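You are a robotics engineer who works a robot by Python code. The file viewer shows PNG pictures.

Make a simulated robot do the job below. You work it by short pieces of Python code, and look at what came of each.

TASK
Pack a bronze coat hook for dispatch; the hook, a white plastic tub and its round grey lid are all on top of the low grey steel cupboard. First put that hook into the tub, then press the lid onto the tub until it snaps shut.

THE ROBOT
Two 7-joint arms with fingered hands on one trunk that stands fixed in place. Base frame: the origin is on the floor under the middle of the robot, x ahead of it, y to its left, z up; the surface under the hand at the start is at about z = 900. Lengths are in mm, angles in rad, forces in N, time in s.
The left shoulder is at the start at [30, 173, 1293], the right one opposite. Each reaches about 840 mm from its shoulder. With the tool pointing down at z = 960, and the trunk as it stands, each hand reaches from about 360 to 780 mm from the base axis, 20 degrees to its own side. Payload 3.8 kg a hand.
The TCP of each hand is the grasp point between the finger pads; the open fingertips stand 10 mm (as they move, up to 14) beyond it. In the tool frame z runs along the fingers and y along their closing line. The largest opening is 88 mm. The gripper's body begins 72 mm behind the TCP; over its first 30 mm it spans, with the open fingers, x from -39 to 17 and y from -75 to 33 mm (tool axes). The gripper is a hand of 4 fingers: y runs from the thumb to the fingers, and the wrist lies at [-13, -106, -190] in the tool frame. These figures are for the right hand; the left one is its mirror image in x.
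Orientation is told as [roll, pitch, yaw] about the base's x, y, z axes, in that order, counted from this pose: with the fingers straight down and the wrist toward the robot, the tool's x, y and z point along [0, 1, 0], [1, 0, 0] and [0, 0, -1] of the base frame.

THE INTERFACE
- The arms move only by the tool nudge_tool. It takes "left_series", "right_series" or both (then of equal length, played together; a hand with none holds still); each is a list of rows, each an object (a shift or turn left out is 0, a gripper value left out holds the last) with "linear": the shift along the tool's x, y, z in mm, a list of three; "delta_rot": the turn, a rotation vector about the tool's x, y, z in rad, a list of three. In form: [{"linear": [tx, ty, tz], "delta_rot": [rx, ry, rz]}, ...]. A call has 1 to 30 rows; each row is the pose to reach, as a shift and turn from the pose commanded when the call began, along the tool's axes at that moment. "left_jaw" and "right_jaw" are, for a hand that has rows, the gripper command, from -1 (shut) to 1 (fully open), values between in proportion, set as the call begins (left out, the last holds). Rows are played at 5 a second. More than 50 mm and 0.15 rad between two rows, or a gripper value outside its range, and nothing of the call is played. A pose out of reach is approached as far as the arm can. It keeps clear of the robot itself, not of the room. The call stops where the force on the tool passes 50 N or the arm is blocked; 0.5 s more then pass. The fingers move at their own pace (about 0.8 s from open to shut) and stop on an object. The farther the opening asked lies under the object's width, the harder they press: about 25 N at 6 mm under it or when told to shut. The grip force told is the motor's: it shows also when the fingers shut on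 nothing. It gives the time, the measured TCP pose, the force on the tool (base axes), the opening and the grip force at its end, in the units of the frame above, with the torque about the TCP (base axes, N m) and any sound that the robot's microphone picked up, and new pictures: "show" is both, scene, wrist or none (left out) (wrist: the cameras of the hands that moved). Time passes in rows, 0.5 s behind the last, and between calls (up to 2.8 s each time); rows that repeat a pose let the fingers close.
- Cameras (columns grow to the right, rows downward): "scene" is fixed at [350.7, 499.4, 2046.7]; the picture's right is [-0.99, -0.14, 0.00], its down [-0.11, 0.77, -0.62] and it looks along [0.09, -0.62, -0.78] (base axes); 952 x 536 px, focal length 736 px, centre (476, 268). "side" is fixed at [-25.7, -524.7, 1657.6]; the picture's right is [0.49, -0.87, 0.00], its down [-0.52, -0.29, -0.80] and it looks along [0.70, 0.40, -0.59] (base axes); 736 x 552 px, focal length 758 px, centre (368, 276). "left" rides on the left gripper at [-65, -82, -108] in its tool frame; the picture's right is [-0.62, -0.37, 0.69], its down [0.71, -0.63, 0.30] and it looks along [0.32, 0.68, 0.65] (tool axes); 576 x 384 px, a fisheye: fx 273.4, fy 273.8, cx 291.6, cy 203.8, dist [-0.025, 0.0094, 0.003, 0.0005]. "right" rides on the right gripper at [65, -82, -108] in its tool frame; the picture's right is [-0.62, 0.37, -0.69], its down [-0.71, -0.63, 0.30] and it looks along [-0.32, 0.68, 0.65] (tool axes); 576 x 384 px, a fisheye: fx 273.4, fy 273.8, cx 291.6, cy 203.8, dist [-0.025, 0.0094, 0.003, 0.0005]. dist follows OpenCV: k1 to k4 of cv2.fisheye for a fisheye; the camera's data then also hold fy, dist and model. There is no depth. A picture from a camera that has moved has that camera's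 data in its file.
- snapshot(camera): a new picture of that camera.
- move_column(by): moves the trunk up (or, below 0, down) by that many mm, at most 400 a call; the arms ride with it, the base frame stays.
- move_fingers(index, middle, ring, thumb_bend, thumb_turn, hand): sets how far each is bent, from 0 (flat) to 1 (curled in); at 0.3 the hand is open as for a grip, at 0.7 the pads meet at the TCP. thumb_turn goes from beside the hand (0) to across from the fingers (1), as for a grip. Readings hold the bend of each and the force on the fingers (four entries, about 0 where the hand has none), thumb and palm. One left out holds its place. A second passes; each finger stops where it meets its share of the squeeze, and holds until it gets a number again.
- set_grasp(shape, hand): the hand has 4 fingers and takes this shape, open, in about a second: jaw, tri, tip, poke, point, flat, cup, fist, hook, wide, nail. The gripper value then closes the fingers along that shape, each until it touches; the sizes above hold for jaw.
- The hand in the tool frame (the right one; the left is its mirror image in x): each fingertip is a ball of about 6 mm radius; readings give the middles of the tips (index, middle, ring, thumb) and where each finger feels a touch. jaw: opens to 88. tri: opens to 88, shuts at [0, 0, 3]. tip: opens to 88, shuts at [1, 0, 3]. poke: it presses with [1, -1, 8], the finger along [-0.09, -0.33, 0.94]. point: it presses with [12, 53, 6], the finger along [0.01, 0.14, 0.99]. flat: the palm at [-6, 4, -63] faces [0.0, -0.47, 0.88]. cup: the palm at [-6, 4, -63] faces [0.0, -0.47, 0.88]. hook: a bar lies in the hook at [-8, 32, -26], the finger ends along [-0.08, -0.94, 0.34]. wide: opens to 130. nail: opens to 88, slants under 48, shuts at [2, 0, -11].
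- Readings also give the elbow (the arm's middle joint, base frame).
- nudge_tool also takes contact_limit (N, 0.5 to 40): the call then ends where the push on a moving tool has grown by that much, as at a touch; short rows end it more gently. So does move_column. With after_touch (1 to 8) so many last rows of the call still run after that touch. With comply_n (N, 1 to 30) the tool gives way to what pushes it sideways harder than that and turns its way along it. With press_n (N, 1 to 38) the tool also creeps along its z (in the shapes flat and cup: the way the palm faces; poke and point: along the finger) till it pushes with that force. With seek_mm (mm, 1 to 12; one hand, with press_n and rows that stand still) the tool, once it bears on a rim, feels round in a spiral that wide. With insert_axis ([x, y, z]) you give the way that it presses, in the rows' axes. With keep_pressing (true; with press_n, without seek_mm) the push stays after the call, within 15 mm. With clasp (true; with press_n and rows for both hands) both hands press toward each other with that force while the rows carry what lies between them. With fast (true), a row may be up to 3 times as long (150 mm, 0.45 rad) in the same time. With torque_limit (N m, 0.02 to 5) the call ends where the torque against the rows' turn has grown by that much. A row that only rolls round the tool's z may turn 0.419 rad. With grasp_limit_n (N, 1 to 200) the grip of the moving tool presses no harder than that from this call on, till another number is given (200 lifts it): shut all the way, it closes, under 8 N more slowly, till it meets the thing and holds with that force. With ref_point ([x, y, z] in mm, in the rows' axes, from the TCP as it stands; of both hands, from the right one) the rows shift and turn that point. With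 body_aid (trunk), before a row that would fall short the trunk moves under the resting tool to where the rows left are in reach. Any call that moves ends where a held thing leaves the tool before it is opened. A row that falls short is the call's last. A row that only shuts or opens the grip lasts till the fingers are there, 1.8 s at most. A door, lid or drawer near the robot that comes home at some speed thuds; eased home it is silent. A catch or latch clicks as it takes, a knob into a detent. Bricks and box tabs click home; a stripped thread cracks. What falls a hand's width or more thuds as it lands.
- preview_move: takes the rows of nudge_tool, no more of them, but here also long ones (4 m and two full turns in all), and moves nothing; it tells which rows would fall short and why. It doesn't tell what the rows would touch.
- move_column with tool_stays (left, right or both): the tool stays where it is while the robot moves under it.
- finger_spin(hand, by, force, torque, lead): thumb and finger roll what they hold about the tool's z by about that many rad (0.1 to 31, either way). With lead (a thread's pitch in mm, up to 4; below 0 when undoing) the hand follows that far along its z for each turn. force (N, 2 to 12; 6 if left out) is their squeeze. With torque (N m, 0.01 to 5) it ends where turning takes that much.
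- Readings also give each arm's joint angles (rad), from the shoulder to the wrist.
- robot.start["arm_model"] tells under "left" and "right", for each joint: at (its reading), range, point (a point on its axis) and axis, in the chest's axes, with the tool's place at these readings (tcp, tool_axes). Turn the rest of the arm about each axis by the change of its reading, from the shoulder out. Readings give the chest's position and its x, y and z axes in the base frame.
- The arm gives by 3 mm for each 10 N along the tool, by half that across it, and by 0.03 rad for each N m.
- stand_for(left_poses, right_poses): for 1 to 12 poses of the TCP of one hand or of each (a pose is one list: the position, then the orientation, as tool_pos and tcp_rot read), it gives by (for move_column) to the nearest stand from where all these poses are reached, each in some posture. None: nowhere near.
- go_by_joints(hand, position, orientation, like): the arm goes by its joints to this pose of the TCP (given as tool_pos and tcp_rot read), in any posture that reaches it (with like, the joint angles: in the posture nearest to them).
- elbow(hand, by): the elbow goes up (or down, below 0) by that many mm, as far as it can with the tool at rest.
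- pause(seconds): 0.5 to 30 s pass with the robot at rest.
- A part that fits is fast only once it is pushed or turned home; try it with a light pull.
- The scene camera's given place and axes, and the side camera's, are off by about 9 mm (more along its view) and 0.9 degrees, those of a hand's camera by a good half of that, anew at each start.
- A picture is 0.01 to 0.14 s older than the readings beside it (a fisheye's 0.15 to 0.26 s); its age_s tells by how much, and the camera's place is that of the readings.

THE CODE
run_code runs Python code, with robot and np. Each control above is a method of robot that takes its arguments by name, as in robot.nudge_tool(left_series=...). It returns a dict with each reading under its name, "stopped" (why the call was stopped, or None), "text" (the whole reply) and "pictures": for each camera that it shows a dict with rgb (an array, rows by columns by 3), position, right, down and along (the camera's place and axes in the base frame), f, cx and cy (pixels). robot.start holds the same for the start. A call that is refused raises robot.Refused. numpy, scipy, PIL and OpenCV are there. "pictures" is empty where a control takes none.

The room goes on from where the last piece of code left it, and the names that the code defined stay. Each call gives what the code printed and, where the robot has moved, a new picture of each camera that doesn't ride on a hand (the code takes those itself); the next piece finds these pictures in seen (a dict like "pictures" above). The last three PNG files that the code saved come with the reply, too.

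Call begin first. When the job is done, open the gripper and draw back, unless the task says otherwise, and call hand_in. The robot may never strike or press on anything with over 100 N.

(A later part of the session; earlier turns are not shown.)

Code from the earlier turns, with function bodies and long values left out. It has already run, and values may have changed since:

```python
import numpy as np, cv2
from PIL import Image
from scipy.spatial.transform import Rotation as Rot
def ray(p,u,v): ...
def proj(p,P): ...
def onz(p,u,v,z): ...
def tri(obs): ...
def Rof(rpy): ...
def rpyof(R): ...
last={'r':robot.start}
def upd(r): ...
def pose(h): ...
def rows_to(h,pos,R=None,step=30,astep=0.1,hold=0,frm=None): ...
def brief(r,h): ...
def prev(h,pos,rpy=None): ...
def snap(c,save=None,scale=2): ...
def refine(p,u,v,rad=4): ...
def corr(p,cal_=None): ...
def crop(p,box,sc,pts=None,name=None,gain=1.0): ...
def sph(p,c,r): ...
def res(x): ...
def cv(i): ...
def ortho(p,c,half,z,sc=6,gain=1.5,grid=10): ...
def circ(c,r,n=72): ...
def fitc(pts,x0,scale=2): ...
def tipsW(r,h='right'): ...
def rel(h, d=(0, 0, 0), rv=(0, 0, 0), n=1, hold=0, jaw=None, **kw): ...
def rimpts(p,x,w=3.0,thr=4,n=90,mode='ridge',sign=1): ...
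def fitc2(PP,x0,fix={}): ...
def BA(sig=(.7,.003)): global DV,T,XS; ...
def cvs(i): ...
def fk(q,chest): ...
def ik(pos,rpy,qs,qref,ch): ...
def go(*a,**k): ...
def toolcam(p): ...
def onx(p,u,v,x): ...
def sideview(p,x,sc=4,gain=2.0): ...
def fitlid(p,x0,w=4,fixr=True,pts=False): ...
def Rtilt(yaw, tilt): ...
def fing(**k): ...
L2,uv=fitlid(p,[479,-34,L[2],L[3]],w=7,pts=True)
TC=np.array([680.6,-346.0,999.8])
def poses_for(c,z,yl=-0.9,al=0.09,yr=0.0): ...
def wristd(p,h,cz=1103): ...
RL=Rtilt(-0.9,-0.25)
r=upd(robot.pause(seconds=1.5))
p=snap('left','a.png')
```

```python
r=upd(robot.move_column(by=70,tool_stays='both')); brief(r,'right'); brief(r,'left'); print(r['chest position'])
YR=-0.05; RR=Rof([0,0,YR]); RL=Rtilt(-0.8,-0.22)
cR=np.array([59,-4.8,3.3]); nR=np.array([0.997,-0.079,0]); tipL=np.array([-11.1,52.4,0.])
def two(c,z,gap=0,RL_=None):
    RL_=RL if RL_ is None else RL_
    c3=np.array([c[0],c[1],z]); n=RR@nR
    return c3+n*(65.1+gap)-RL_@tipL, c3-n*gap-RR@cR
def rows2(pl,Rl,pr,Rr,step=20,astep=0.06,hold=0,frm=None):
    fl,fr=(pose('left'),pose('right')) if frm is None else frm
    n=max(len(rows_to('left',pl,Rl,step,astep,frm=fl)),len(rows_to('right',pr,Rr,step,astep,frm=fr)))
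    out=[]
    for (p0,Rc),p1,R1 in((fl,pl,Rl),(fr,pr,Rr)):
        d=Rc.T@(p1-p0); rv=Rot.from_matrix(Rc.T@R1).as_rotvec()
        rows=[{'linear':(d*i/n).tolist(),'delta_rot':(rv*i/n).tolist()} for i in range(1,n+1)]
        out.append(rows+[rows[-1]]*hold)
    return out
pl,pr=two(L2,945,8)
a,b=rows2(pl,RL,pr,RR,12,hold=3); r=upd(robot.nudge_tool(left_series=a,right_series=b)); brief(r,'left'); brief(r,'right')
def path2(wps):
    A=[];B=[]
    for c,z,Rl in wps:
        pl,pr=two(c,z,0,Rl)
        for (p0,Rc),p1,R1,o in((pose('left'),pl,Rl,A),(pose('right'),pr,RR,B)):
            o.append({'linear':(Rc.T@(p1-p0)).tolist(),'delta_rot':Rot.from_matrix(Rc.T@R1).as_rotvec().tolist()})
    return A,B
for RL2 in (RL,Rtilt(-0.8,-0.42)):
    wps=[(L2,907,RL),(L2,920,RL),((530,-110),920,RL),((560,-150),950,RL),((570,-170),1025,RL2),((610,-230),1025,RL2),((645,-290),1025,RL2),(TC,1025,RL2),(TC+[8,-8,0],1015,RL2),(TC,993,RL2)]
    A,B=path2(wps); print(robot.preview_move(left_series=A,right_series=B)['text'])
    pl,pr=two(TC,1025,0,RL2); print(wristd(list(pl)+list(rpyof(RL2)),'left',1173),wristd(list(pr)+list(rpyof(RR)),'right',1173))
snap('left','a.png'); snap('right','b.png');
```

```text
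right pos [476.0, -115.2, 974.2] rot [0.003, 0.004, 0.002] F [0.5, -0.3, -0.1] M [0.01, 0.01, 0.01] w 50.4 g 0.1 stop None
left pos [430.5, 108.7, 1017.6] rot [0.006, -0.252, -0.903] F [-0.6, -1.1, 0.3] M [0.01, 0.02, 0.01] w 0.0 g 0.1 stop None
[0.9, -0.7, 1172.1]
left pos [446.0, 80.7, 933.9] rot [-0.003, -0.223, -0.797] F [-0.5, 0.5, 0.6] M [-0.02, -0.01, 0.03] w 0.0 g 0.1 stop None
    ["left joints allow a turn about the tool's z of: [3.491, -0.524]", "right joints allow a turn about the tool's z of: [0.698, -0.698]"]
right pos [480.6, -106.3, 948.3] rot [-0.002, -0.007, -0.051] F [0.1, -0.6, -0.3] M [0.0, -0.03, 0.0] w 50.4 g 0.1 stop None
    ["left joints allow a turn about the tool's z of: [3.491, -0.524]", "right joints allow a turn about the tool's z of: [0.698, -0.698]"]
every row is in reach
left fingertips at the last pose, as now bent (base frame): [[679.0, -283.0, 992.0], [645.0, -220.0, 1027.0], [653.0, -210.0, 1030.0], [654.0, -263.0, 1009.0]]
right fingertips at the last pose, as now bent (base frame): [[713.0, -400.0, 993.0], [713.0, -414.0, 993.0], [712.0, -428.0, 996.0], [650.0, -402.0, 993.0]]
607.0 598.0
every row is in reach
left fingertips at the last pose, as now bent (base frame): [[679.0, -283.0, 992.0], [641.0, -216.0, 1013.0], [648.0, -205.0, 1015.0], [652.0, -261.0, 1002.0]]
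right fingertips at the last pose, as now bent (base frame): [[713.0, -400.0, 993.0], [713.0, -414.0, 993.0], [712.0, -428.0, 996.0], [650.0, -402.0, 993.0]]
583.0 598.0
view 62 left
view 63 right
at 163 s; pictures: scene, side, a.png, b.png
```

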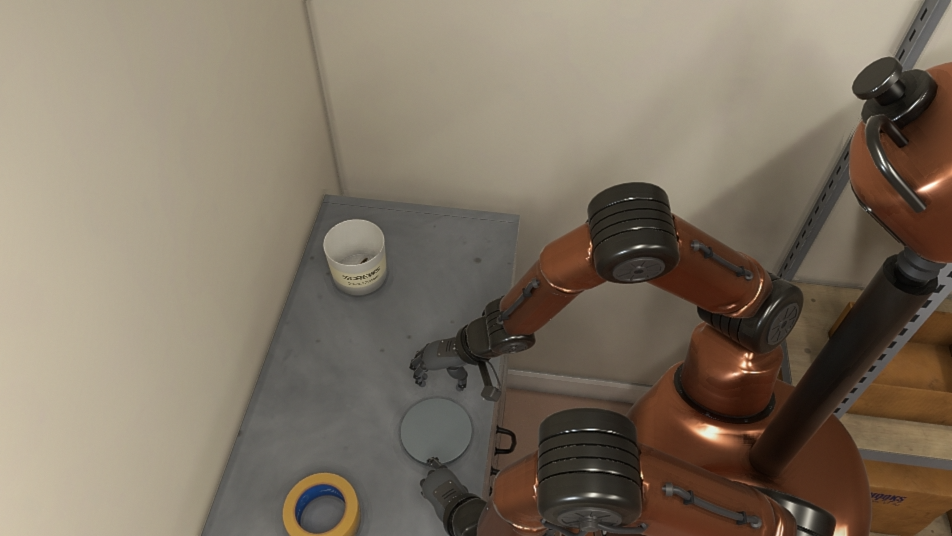

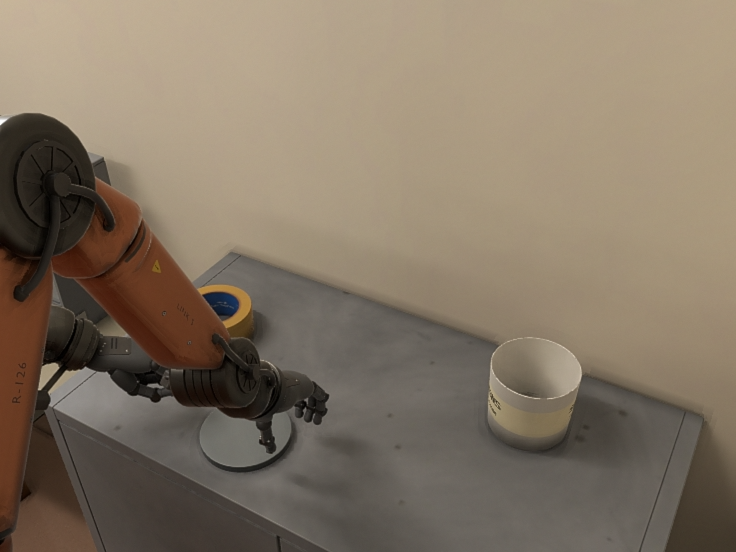

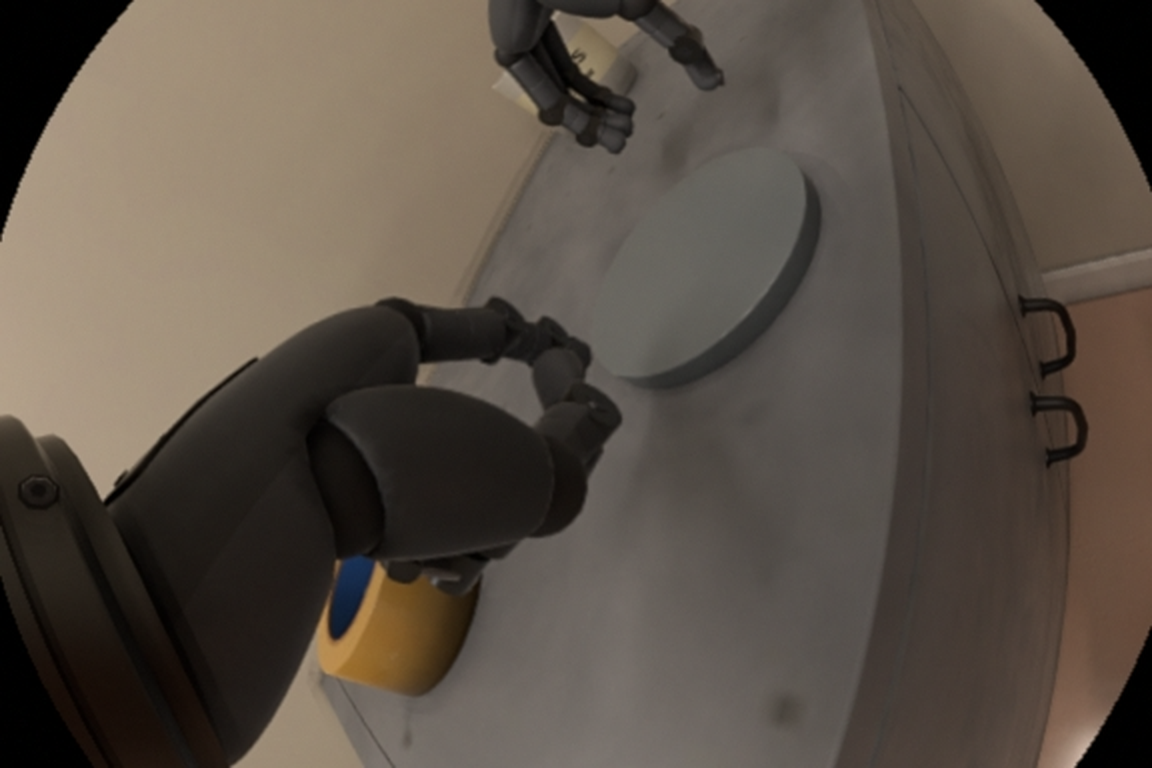

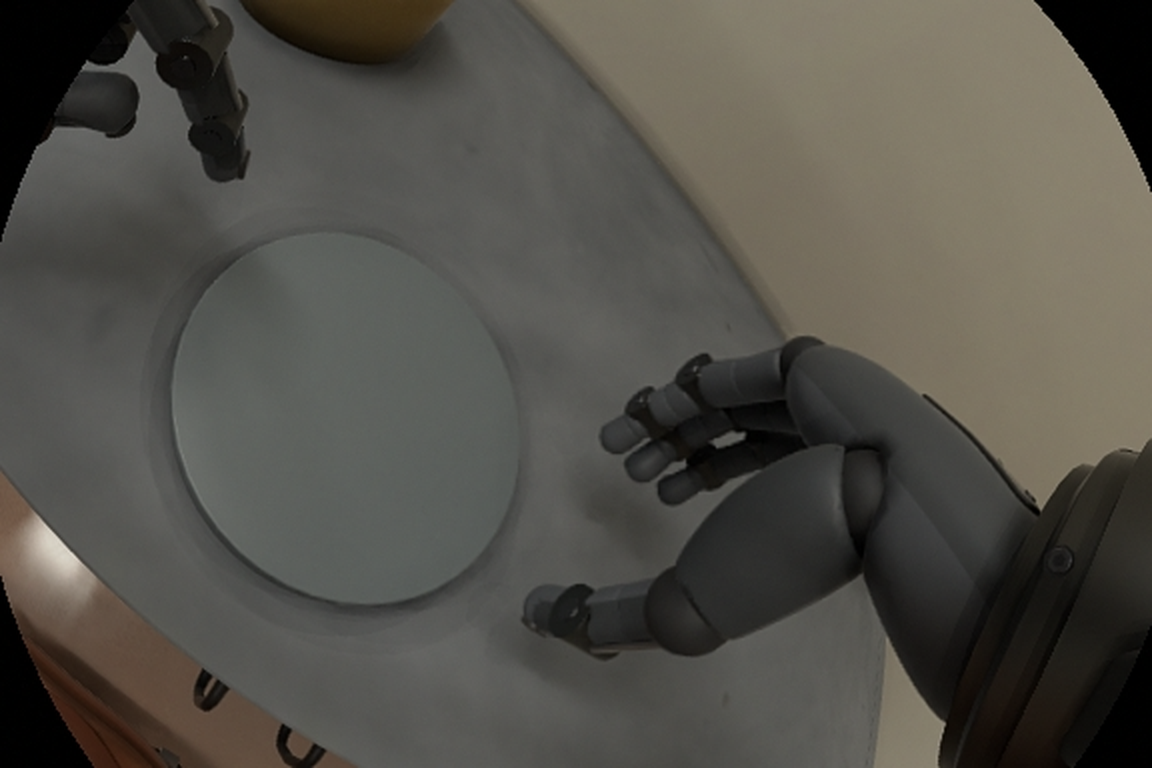

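```python
r=rel('right',(0,0,-28),n=4)
r=rel('right',(0,0,-14),n=14,contact_limit=2); print(tipsW(r).round(1))
r=rel('right',(0,0,1.5),n=1,hold=2); print(tipsW(r).round(1))
r=rel('left',(0,0,-26),n=4)
r=rel('left',(0,0,-16),n=16,contact_limit=2); print(tipsW(r,'left').round(1))
r=rel('left',(0,0,1.5),n=1,hold=2); print(tipsW(r,'left').round(1))
snap('left','a.png'); p=snap('right','b.png'); L3=fitlid(p,L2,w=4)
```

```text
right pos [480.1, -105.2, 921.2] rot [0.0, -0.007, -0.051] F [0.6, -0.4, 0.2] M [0.0, -0.01, -0.02] w 50.4 g 0.0 stop None
    ["right joints allow a turn about the tool's z of: [0.698, -0.698]"]
    ff [0.0, 0.1, 0.0, 0.0, 0.0, 0.1] touch None
right pos [479.4, -104.4, 909.0] rot [-0.001, -0.004, -0.049] F [-0.3, 0.1, 1.1] M [-0.01, 0.04, -0.01] w 50.5 g 0.0 stop stopped in row 13 (right hand): the force on the tool changed by as much as was asked; the commanded pose now lies on the row's line, as far along as the tool got
    ["right joints allow a turn about the tool's z of: [3.491, -0.873]", "stopped in row 13 (right hand): the force on the tool changed by as much as was asked; the commanded pose now lies on the row's line, as far along as the tool got"]
    ff [0.1, 0.1, 0.0, 0.1, 0.9, 0.0] touch [None, None, None, [3.7, -36.5, 9.9]]
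[[ 510.4 -101.5  905.9]
 [ 509.  -114.8  905.9]
 [ 510.6 -128.8  909. ]
 [ 446.9 -102.9  905.7]]
right pos [479.3, -105.5, 911.4] rot [-0.002, -0.007, -0.049] F [0.3, 0.3, 0.3] M [-0.03, 0.01, 0.03] w 50.5 g 0.1 stop None
    ["right joints allow a turn about the tool's z of: [3.491, -0.873]"]
    ff [0.1, 0.0, 0.0, 0.0, 0.0, 0.0] touch None
[[ 510.3 -102.6  908.4]
 [ 508.9 -115.9  908.4]
 [ 510.5 -129.9  911.5]
 [ 446.9 -104.   908. ]]
left pos [446.0, 78.3, 908.6] rot [-0.004, -0.221, -0.794] F [-0.2, 0.5, -0.4] M [-0.04, 0.03, 0.02] w 0.0 g 0.1 stop None
    ["left joints allow a turn about the tool's z of: [3.491, -0.524]"]
    ff [0.1, 0.1, 0.0, 0.0, 0.0, 0.1] touch None
left pos [447.0, 77.8, 893.3] rot [-0.002, -0.224, -0.796] F [-0.9, -0.7, 1.0] M [0.0, -0.02, -0.01] w 80.6 g 0.1 stop None
    ["left joints allow a turn about the tool's z of: [3.491, -0.524]"]
    ff [0.8, 0.0, 0.1, 0.0, 0.0, 0.0] touch [[-10.7, 51.1, 3.3], None, None, None]
[[474.8  33.6 905.3]
 [440.9  95.5 940. ]
 [449.1 106.4 942.5]
 [450.6  52.7 921.6]]
left pos [446.2, 79.7, 893.6] rot [-0.002, -0.224, -0.796] F [0.0, -0.4, 1.9] M [-0.05, -0.03, -0.03] w 0.1 g 0.0 stop None
    ["left joints allow a turn about the tool's z of: [3.491, -0.524]"]
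    ff [0.8, 0.1, 0.0, 0.1, 0.1, 0.1] touch [[-12.1, 52.4, 4.8], None, None, None]
[[474.5  34.3 904.7]
 [440.1  97.4 940.3]
 [448.3 108.3 942.8]
 [449.8  54.6 921.9]]
view 64 left
view 65 right
lid [475.4 -39.2 911.9  59.1] 81
at 174 s; pictures: scene, side, a.png, b.png
```

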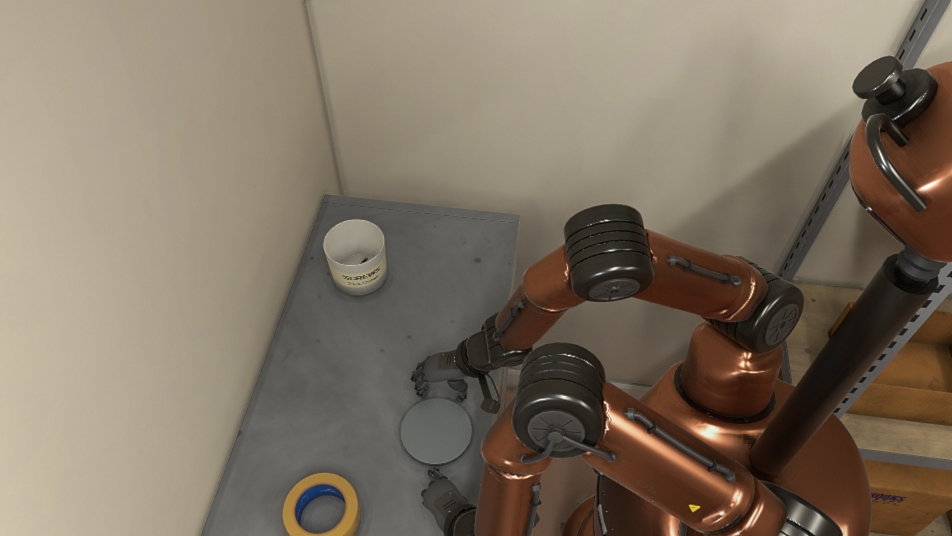

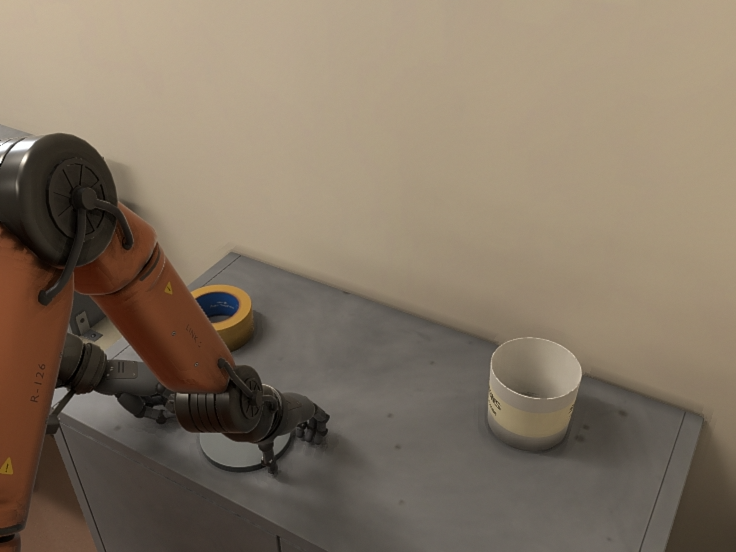

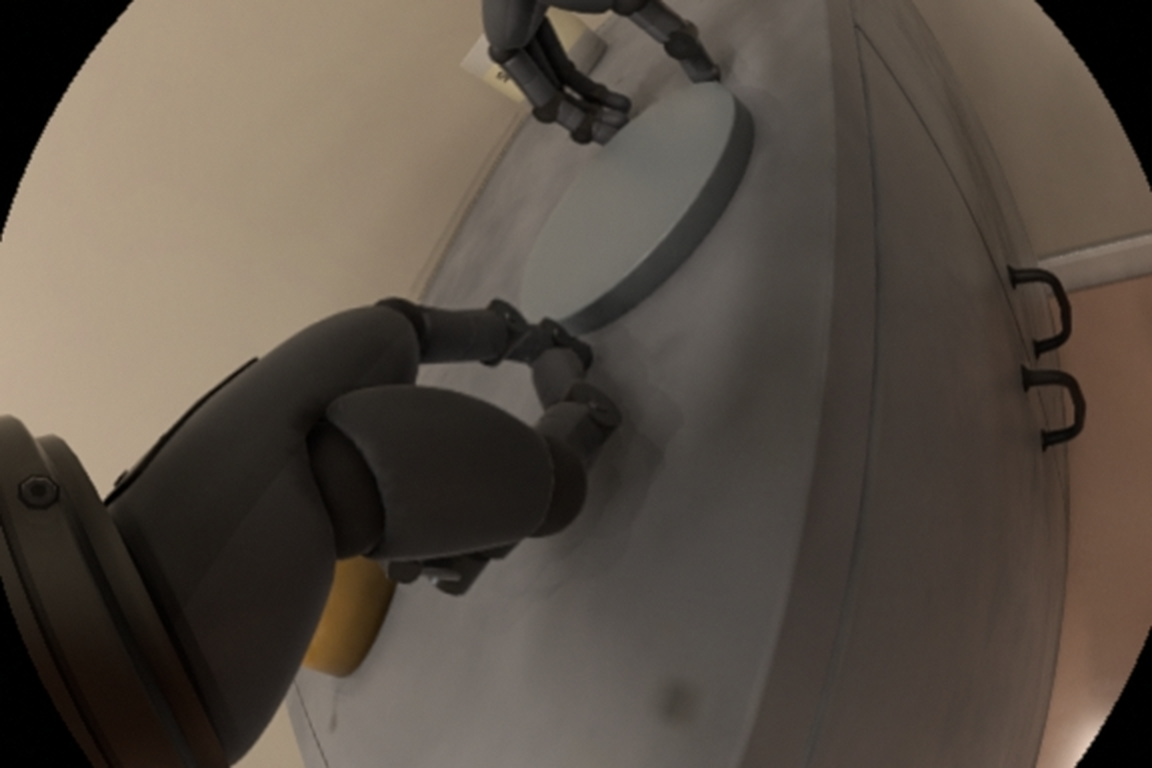

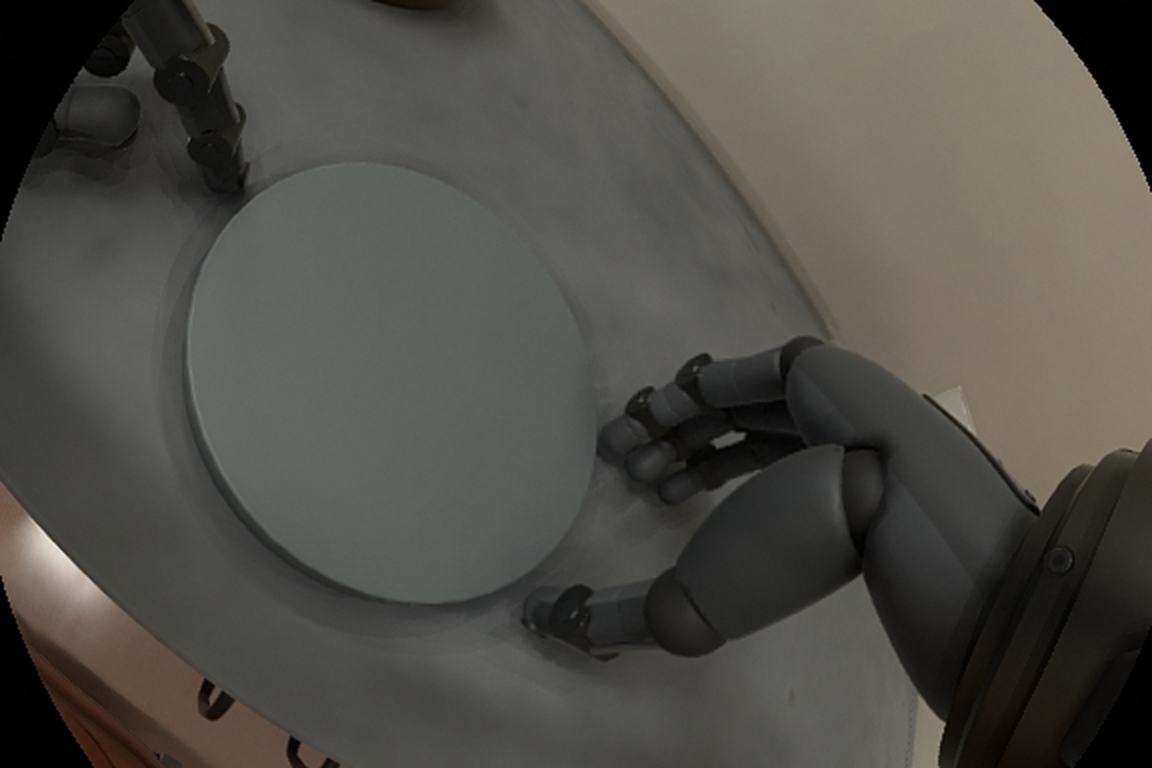

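```python
def rel2(dl,dr,n=1,hold=0,rvl=(0,0,0),rvr=(0,0,0),ease=False,quiet=False,**kw):
    a={}
    for h,d,rv in(('left',dl,rvl),('right',dr,rvr)):
        Rc=CR[h]; d=Rc.T@np.array(d,float); rv=Rc.T@np.array(rv,float)
        s=np.arange(1,n+1)/n
        if ease: s=0.5-0.5*np.cos(np.pi*s)
        rows=[{'linear':(d*k).tolist(),'delta_rot':(rv*k).tolist()} for k in s]
        a[h+'_series']=rows+[rows[-1]]*hold
    r=upd(robot.nudge_tool(**a,**kw))
    CR['left']=Rot.from_rotvec(rvl).as_matrix()@CR['left']; CR['right']=Rot.from_rotvec(rvr).as_matrix()@CR['right']
    st(r); return r
def st(r):
    for h in('left','right'):
        t=tipsW(r,h); print(h[0],'tcp',r[h+'_tool_pos'],'F',r[h+'_contact_force'],'ff',r[h+'_finger forces'][:5],'tips',t[0].round(1),t[3].round(1) if h=='right' else '','touch',[x for x in (r.get(h+'_touch') or []) if x])
    ex=[l for l in r['text'].split('\n') if not l.startswith(('left','right_','right joints','clock','trunk travel','chest')) or 'reach' in l]
    if ex: print('   ',ex)
CR={'left':RL.copy(),'right':RR.copy()}
n_=RR@nR
r=rel2((0,0,1.8),(0,0,-0.5),hold=2)
r=rel2(-n_*7,n_*7,n=5,hold=2)
for k in range(6):
    r=rel2(-n_*1,n_*1,n=1,hold=3)
    if r['left_finger forces'][0]>3.2: break
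snap('left','a.png'); p=snap('right','b.png')
```

```text
l tcp [446.9, 80.2, 894.8] F [0.1, 0.5, 1.1] ff [0.1, 0.0, 0.0, 0.0, 0.0] tips [474.4  35.4 906.7]  touch []
r tcp [479.3, -105.4, 911.3] F [0.0, 0.3, -0.5] ff [0.1, 0.0, 0.0, 0.1, 0.0] tips [ 510.3 -102.6  908.3] [ 446.9 -103.9  907.9] touch []
l tcp [445.9, 72.8, 895.7] F [-0.2, 0.8, 0.9] ff [0.1, 0.0, 0.0, 0.1, 0.0] tips [473.4  28.  907.6]  touch []
r tcp [479.0, -97.2, 911.2] F [0.3, 0.5, -0.6] ff [0.0, 0.0, 0.1, 0.1, 0.1] tips [510.  -94.4 908.2] [446.6 -95.7 907.8] touch []
l tcp [445.3, 71.7, 895.5] F [0.5, 1.1, 0.0] ff [0.8, 0.0, 0.1, 0.0, 0.0] tips [472.6  27.1 907.2]  touch [[-14.0, 56.9, -0.8]]
r tcp [479.2, -96.8, 910.5] F [-0.4, -1.1, 0.1] ff [0.3, 0.0, 0.1, 0.0, 0.6] tips [510.2 -94.  907.5] [446.8 -95.3 907.1] touch [[4.9, -29.6, 2.2]]
l tcp [446.2, 69.3, 896.7] F [0.1, 3.7, 0.6] ff [2.8, 0.1, 0.0, 0.0, 0.1] tips [472.9  26.  907.9]  touch [[-15.1, 55.8, 0.2]]
r tcp [478.8, -96.0, 910.2] F [1.0, -1.9, 0.2] ff [1.8, 0.0, 0.1, 0.0, 0.8] tips [510.6 -93.  907.7] [445.9 -94.7 908.2] touch [[9.2, 30.3, 2.5], [3.8, -28.5, 3.6]]
l tcp [446.9, 71.4, 895.5] F [-0.7, 4.2, 0.8] ff [4.3, 0.0, 0.0, 0.1, 0.0] tips [474.1  27.9 906.7]  touch [[-16.0, 55.2, 2.2]]
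r tcp [478.7, -96.3, 910.2] F [0.4, -4.5, 0.4] ff [2.9, 0.0, 0.0, 0.1, 1.5] tips [510.2 -93.  906.2] [447.1 -94.7 907.9] touch [[9.4, 30.4, 2.0], [3.5, -28.8, 1.4]]
view 66 left
view 67 right
at 180 s; pictures: scene, side, a.png, b.png
```

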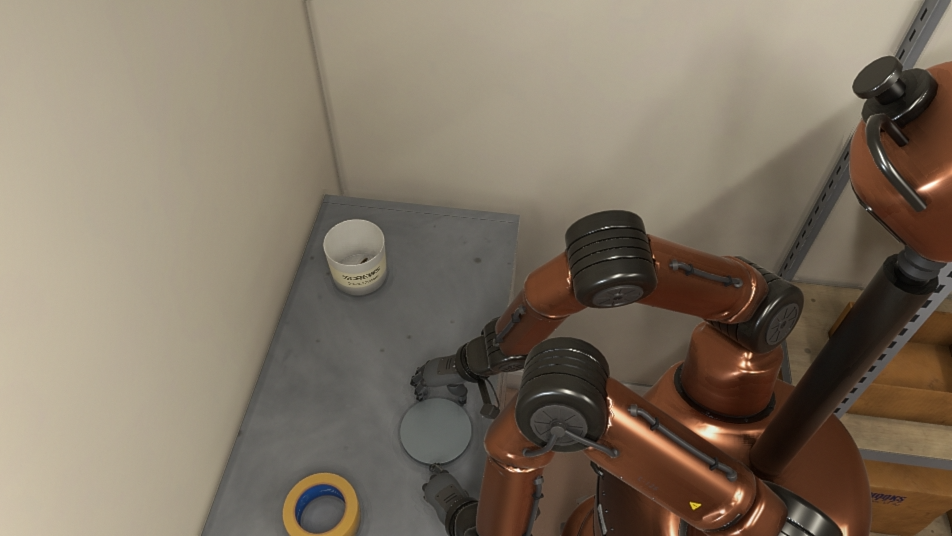

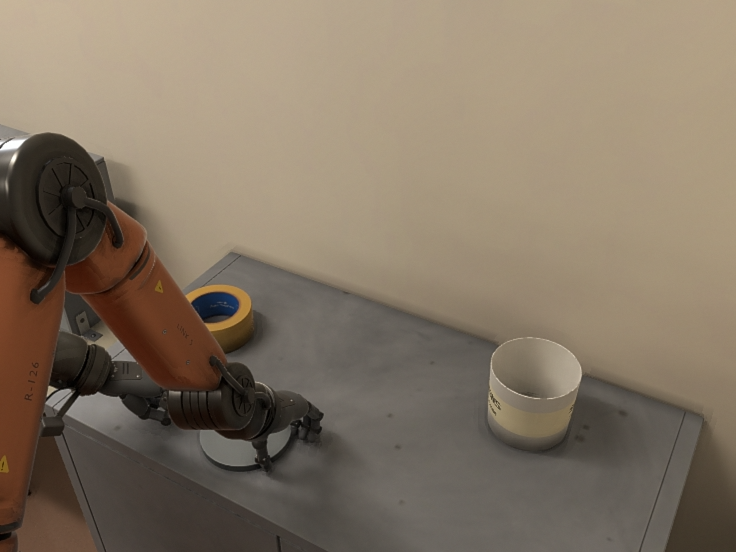

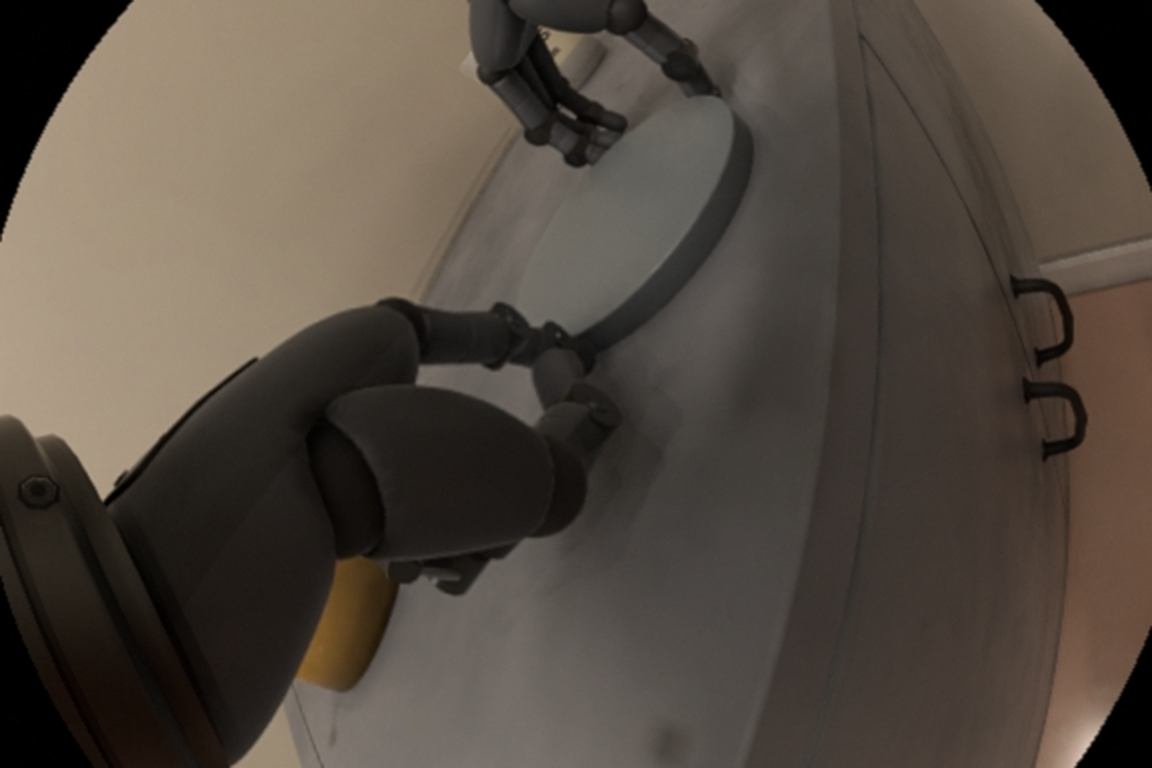

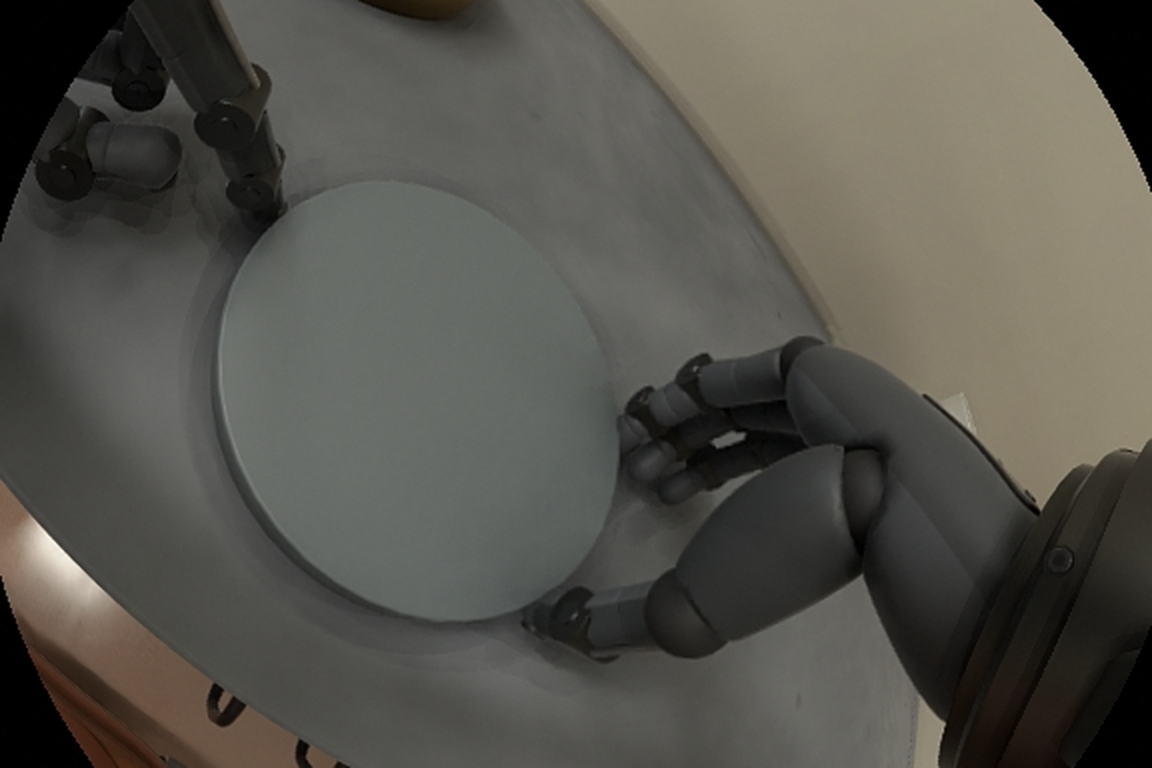

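```python
r=rel2(-n_*1.2,n_*1.2,n=1,hold=3)
r=rel2((0,0,12),(0,0,12),n=8,hold=3,ease=True)
snap('left','a.png'); p=snap('right','b.png')
```

```text
l tcp [445.5, 71.6, 895.5] F [-1.1, 6.0, 0.2] ff [6.0, 0.1, 0.1, 0.1, 0.0] tips [472.1  28.1 906.4]  touch [[-14.6, 56.2, -1.2]]
r tcp [479.8, -95.8, 911.1] F [1.3, -6.1, 0.4] ff [4.1, 0.0, 0.0, 0.1, 2.3] tips [511.  -92.8 908. ] [448.3 -94.2 908.8] touch [[8.2, 30.1, 2.4], [4.2, -28.8, 2.3]]
l tcp [445.9, 71.2, 907.1] F [-0.8, 4.8, 0.5] ff [5.3, 0.1, 0.1, 0.0, 0.0] tips [475.   26.3 919.3]  touch [[-15.1, 57.6, 3.9]]
r tcp [480.0, -96.5, 922.2] F [1.5, -5.5, -0.4] ff [4.4, 0.0, 0.1, 0.0, 1.6] tips [508.7 -94.4 918.5] [451.9 -97.  920. ] touch [[6.4, 27.4, 2.0], [2.0, -26.8, 0.1]]
view 68 left
view 69 right
at 184 s; pictures: scene, side, a.png, b.png
```

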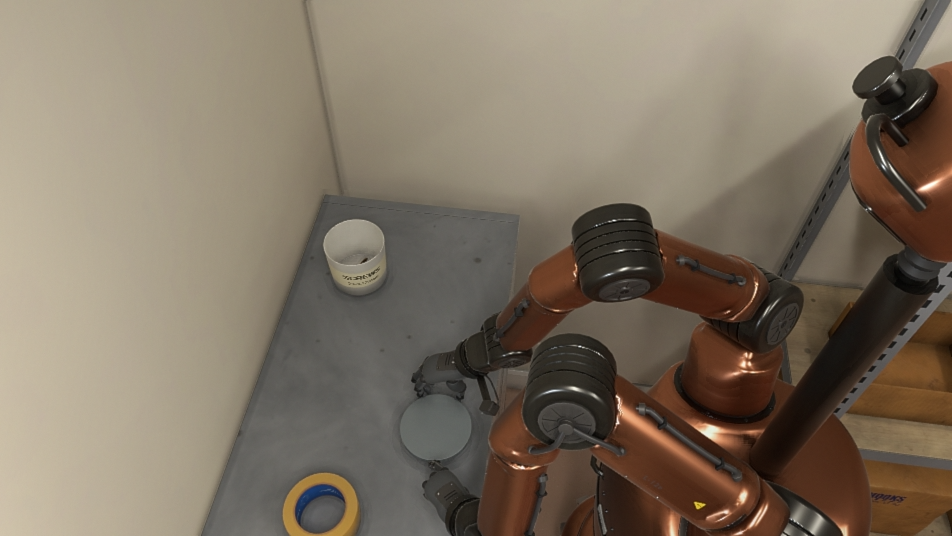

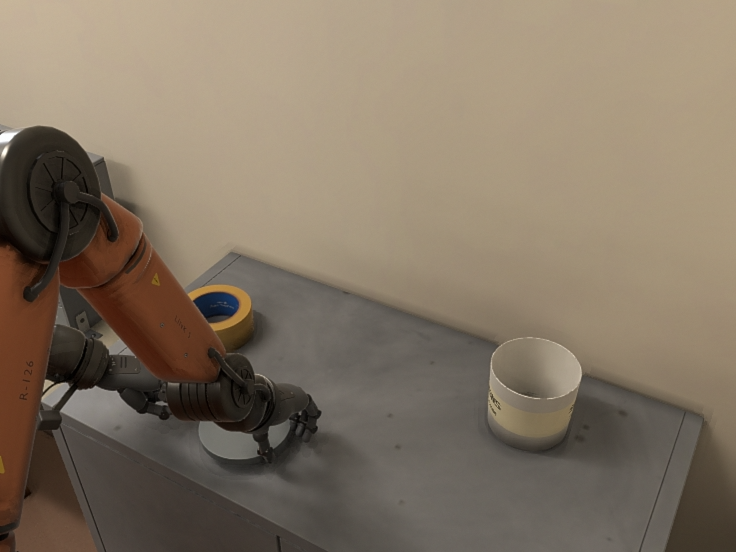

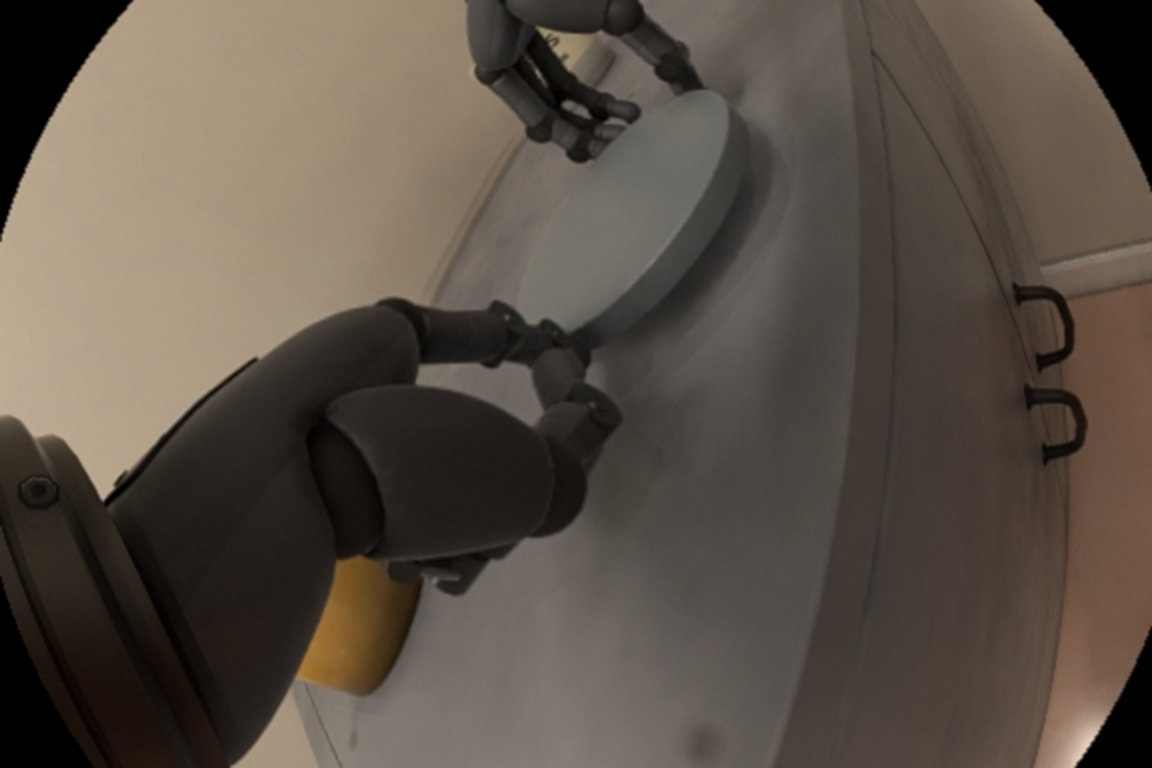

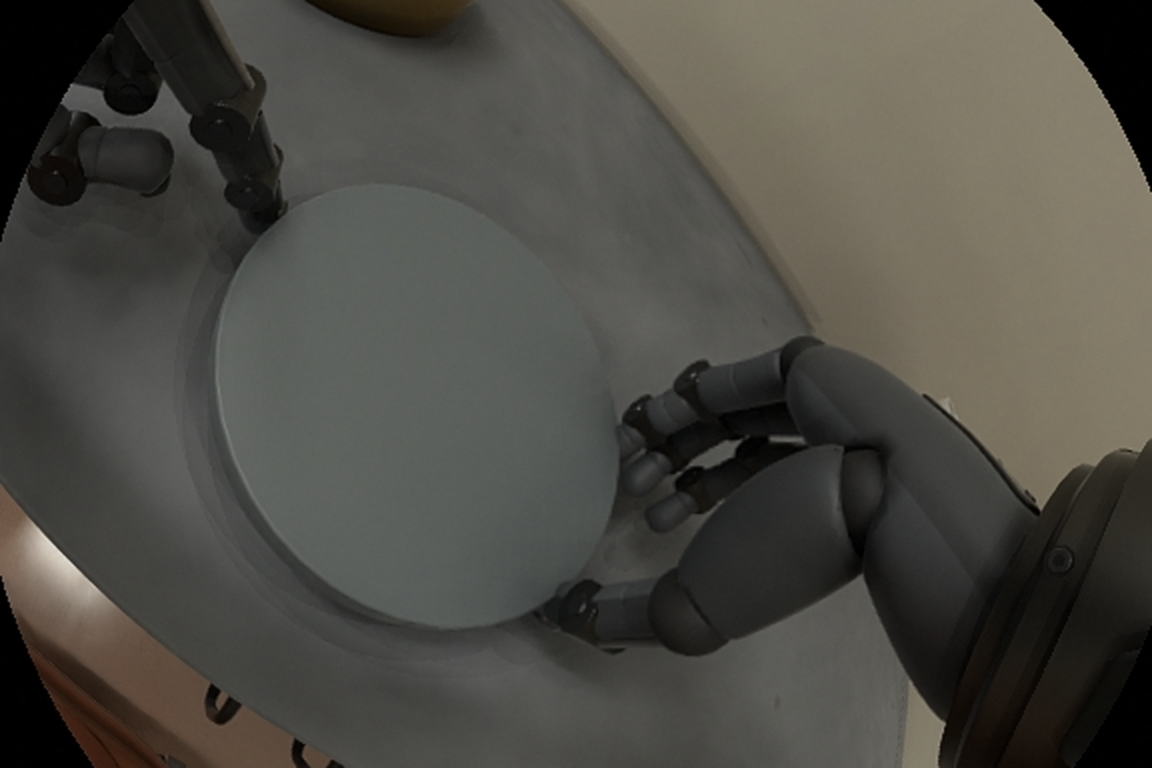

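```python
print(last['r']['right_fingertips'],last['r']['right_width'],last['r']['right_grasp_force'])
for k in range(3):
    r=upd(robot.pause(seconds=3)); st(r); print(r['right_fingertips'],r['right_width'],r['right_grasp_force'],r['left_fingertips'][0])
p=snap('right','b.png')
```

```text
[[3.7, 28.5, 3.9], [-8.9, 24.7, 2.8], [-23.1, 19.8, 0.2], [-2.0, -28.0, 2.0]] 40.7 0.8
l tcp [445.9, 71.1, 907.2] F [-0.9, 5.7, 0.2] ff [5.9, 0.0, 0.0, 0.1, 0.1] tips [474.   26.6 919.9]  touch [[-16.4, 57.4, -1.2]]
r tcp [480.0, -96.6, 922.1] F [1.0, -6.3, -0.2] ff [4.8, 0.0, 0.1, 0.0, 1.7] tips [507.8 -93.8 918.7] [451.9 -97.1 919.9] touch [[6.6, 25.9, 1.8], [1.8, -26.6, -0.1]]
[[4.3, 27.6, 3.6], [-8.9, 24.7, 2.8], [-23.1, 19.8, 0.2], [-2.0, -28.0, 2.0]] 40.9 0.0 [-11.3, 52.9, -1.1]
l tcp [446.3, 70.9, 907.3] F [-1.6, 5.9, 0.2] ff [6.2, 0.1, 0.1, 0.1, 0.0] tips [474.6  25.4 918.8]  touch [[-16.1, 57.3, 1.3]]
r tcp [480.0, -96.9, 922.1] F [0.9, -6.5, 0.2] ff [4.9, 0.0, 0.0, 0.0, 1.9] tips [507.8 -94.2 918.7] [451.9 -97.3 919.9] touch [[7.2, 25.6, 1.7], [2.5, -27.3, 0.5]]
[[4.3, 27.6, 3.6], [-8.9, 24.7, 2.8], [-23.1, 19.8, 0.2], [-2.0, -28.0, 2.0]] 40.9 0.4 [-12.0, 53.5, 0.2]
l tcp [446.3, 70.8, 907.3] F [-0.6, 5.9, -0.4] ff [6.3, 0.0, 0.0, 0.1, 0.0] tips [474.6  25.3 918.8]  touch [[-16.5, 57.9, 0.1]]
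r tcp [480.0, -96.8, 922.1] F [1.7, -5.7, 0.4] ff [5.0, 0.1, 0.1, 0.1, 1.9] tips [507.8 -94.1 918.7] [451.9 -97.2 919.9] touch [[6.6, 25.8, 2.2], [2.6, -27.2, 0.8]]
[[4.3, 27.6, 3.6], [-8.9, 24.7, 2.8], [-23.1, 19.8, 0.2], [-2.0, -28.0, 2.0]] 40.9 0.0 [-12.0, 53.5, 0.2]
view 70 right
at 193 s; pictures: scene, side, b.png
```

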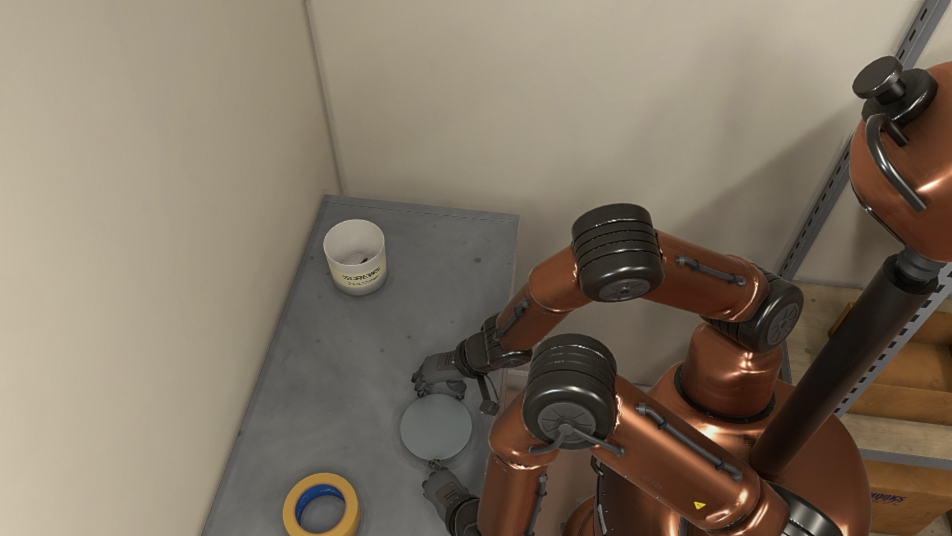

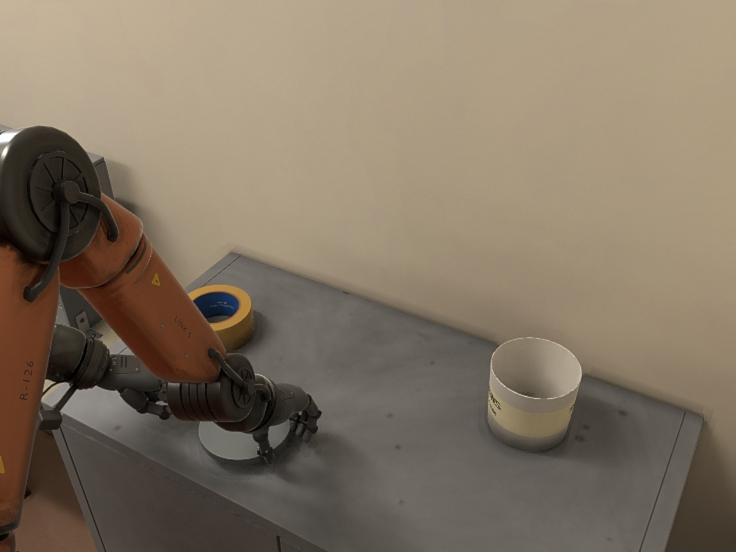

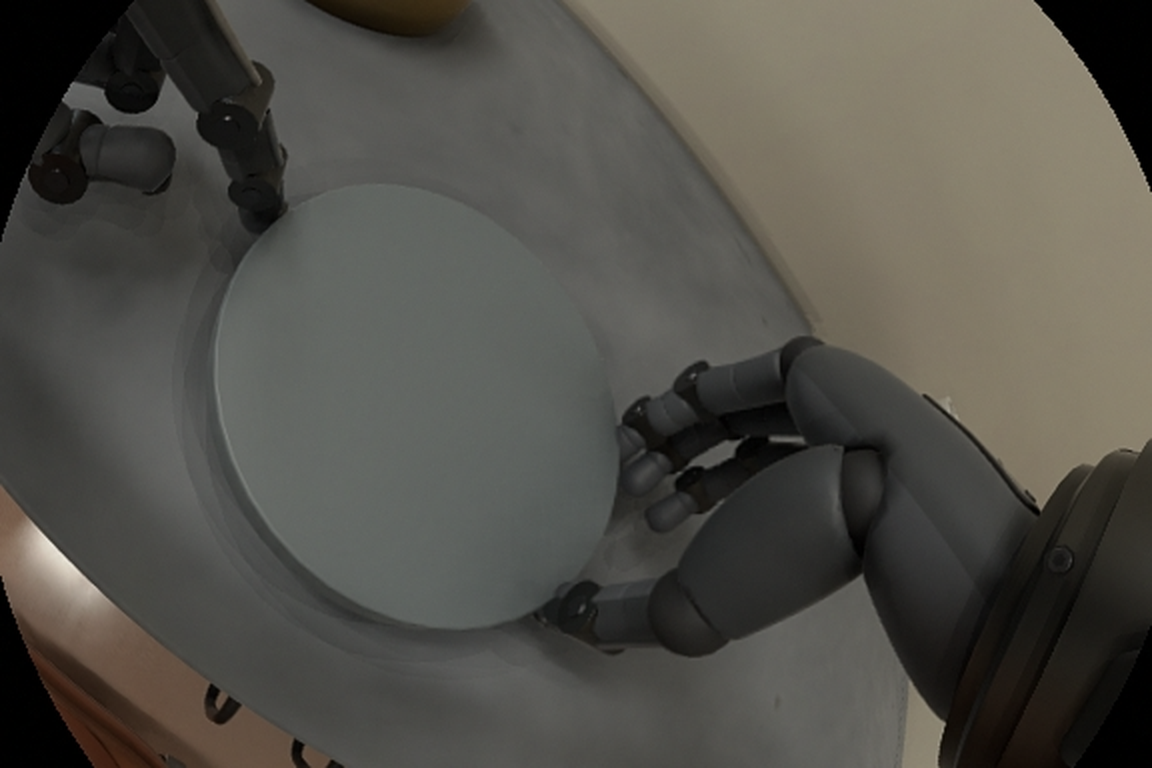

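```python
def carry(d,n,dpitch=0,hold=2,**kw):
    d=np.array(d,float); rv=CR['left'][:,0]*dpitch
    tip=CR['left']@np.array([-12,53.3,0.])
    dl=d+tip-Rot.from_rotvec(rv).as_matrix()@tip
    r=rel2(dl,d,n=n,hold=hold,rvl=rv,ease=True,**kw)
    if r['stopped'] or r['left_finger forces'][0]<3: raise RuntimeError('check')
    return r
r=carry((40,-55,3),14)
r=carry((40,-55,3),16,dpitch=-0.15)
print(r['left_joint angles'],r['left_elbow'],r['right_elbow'],r['chest position'])
snap('left','a.png'); p=snap('right','b.png')
```

```text
l tcp [486.6, 15.9, 910.0] F [-1.2, 5.1, -0.5] ff [5.7, 0.0, 0.1, 0.0, 0.0] tips [515.2 -28.9 921.8]  touch [[-15.4, 58.1, -1.0]]
r tcp [519.6, -151.5, 925.9] F [0.7, -6.3, -0.3] ff [4.6, 0.0, 0.0, 0.0, 1.6] tips [ 547.4 -148.7  922.5] [ 491.9 -150.5  924.4] touch [[6.4, 26.0, 1.8], [2.9, -27.1, -1.0]]
l tcp [527.6, -40.9, 905.3] F [-0.5, 5.7, -0.4] ff [5.8, 0.0, 0.0, 0.0, 0.0] tips [554.7 -83.9 924.8]  touch [[-14.8, 57.2, 3.6]]
r tcp [559.7, -205.1, 930.3] F [0.2, -5.9, 0.9] ff [4.7, 0.1, 0.0, 0.1, 1.5] tips [ 587.5 -202.3  926.9] [ 532.  -204.1  928.8] touch [[7.5, 25.9, 1.0], [3.6, -27.2, 0.5]]
[-0.6, 1.189, -0.62, 1.899, 2.443, 0.942, -2.73] [297.5, 55.6, 1317.0] [290.3, -183.2, 1367.4] [-0.8, -0.8, 1174.2]
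view 71 left
view 72 right
at 200 s; pictures: scene, side, a.png, b.png
```

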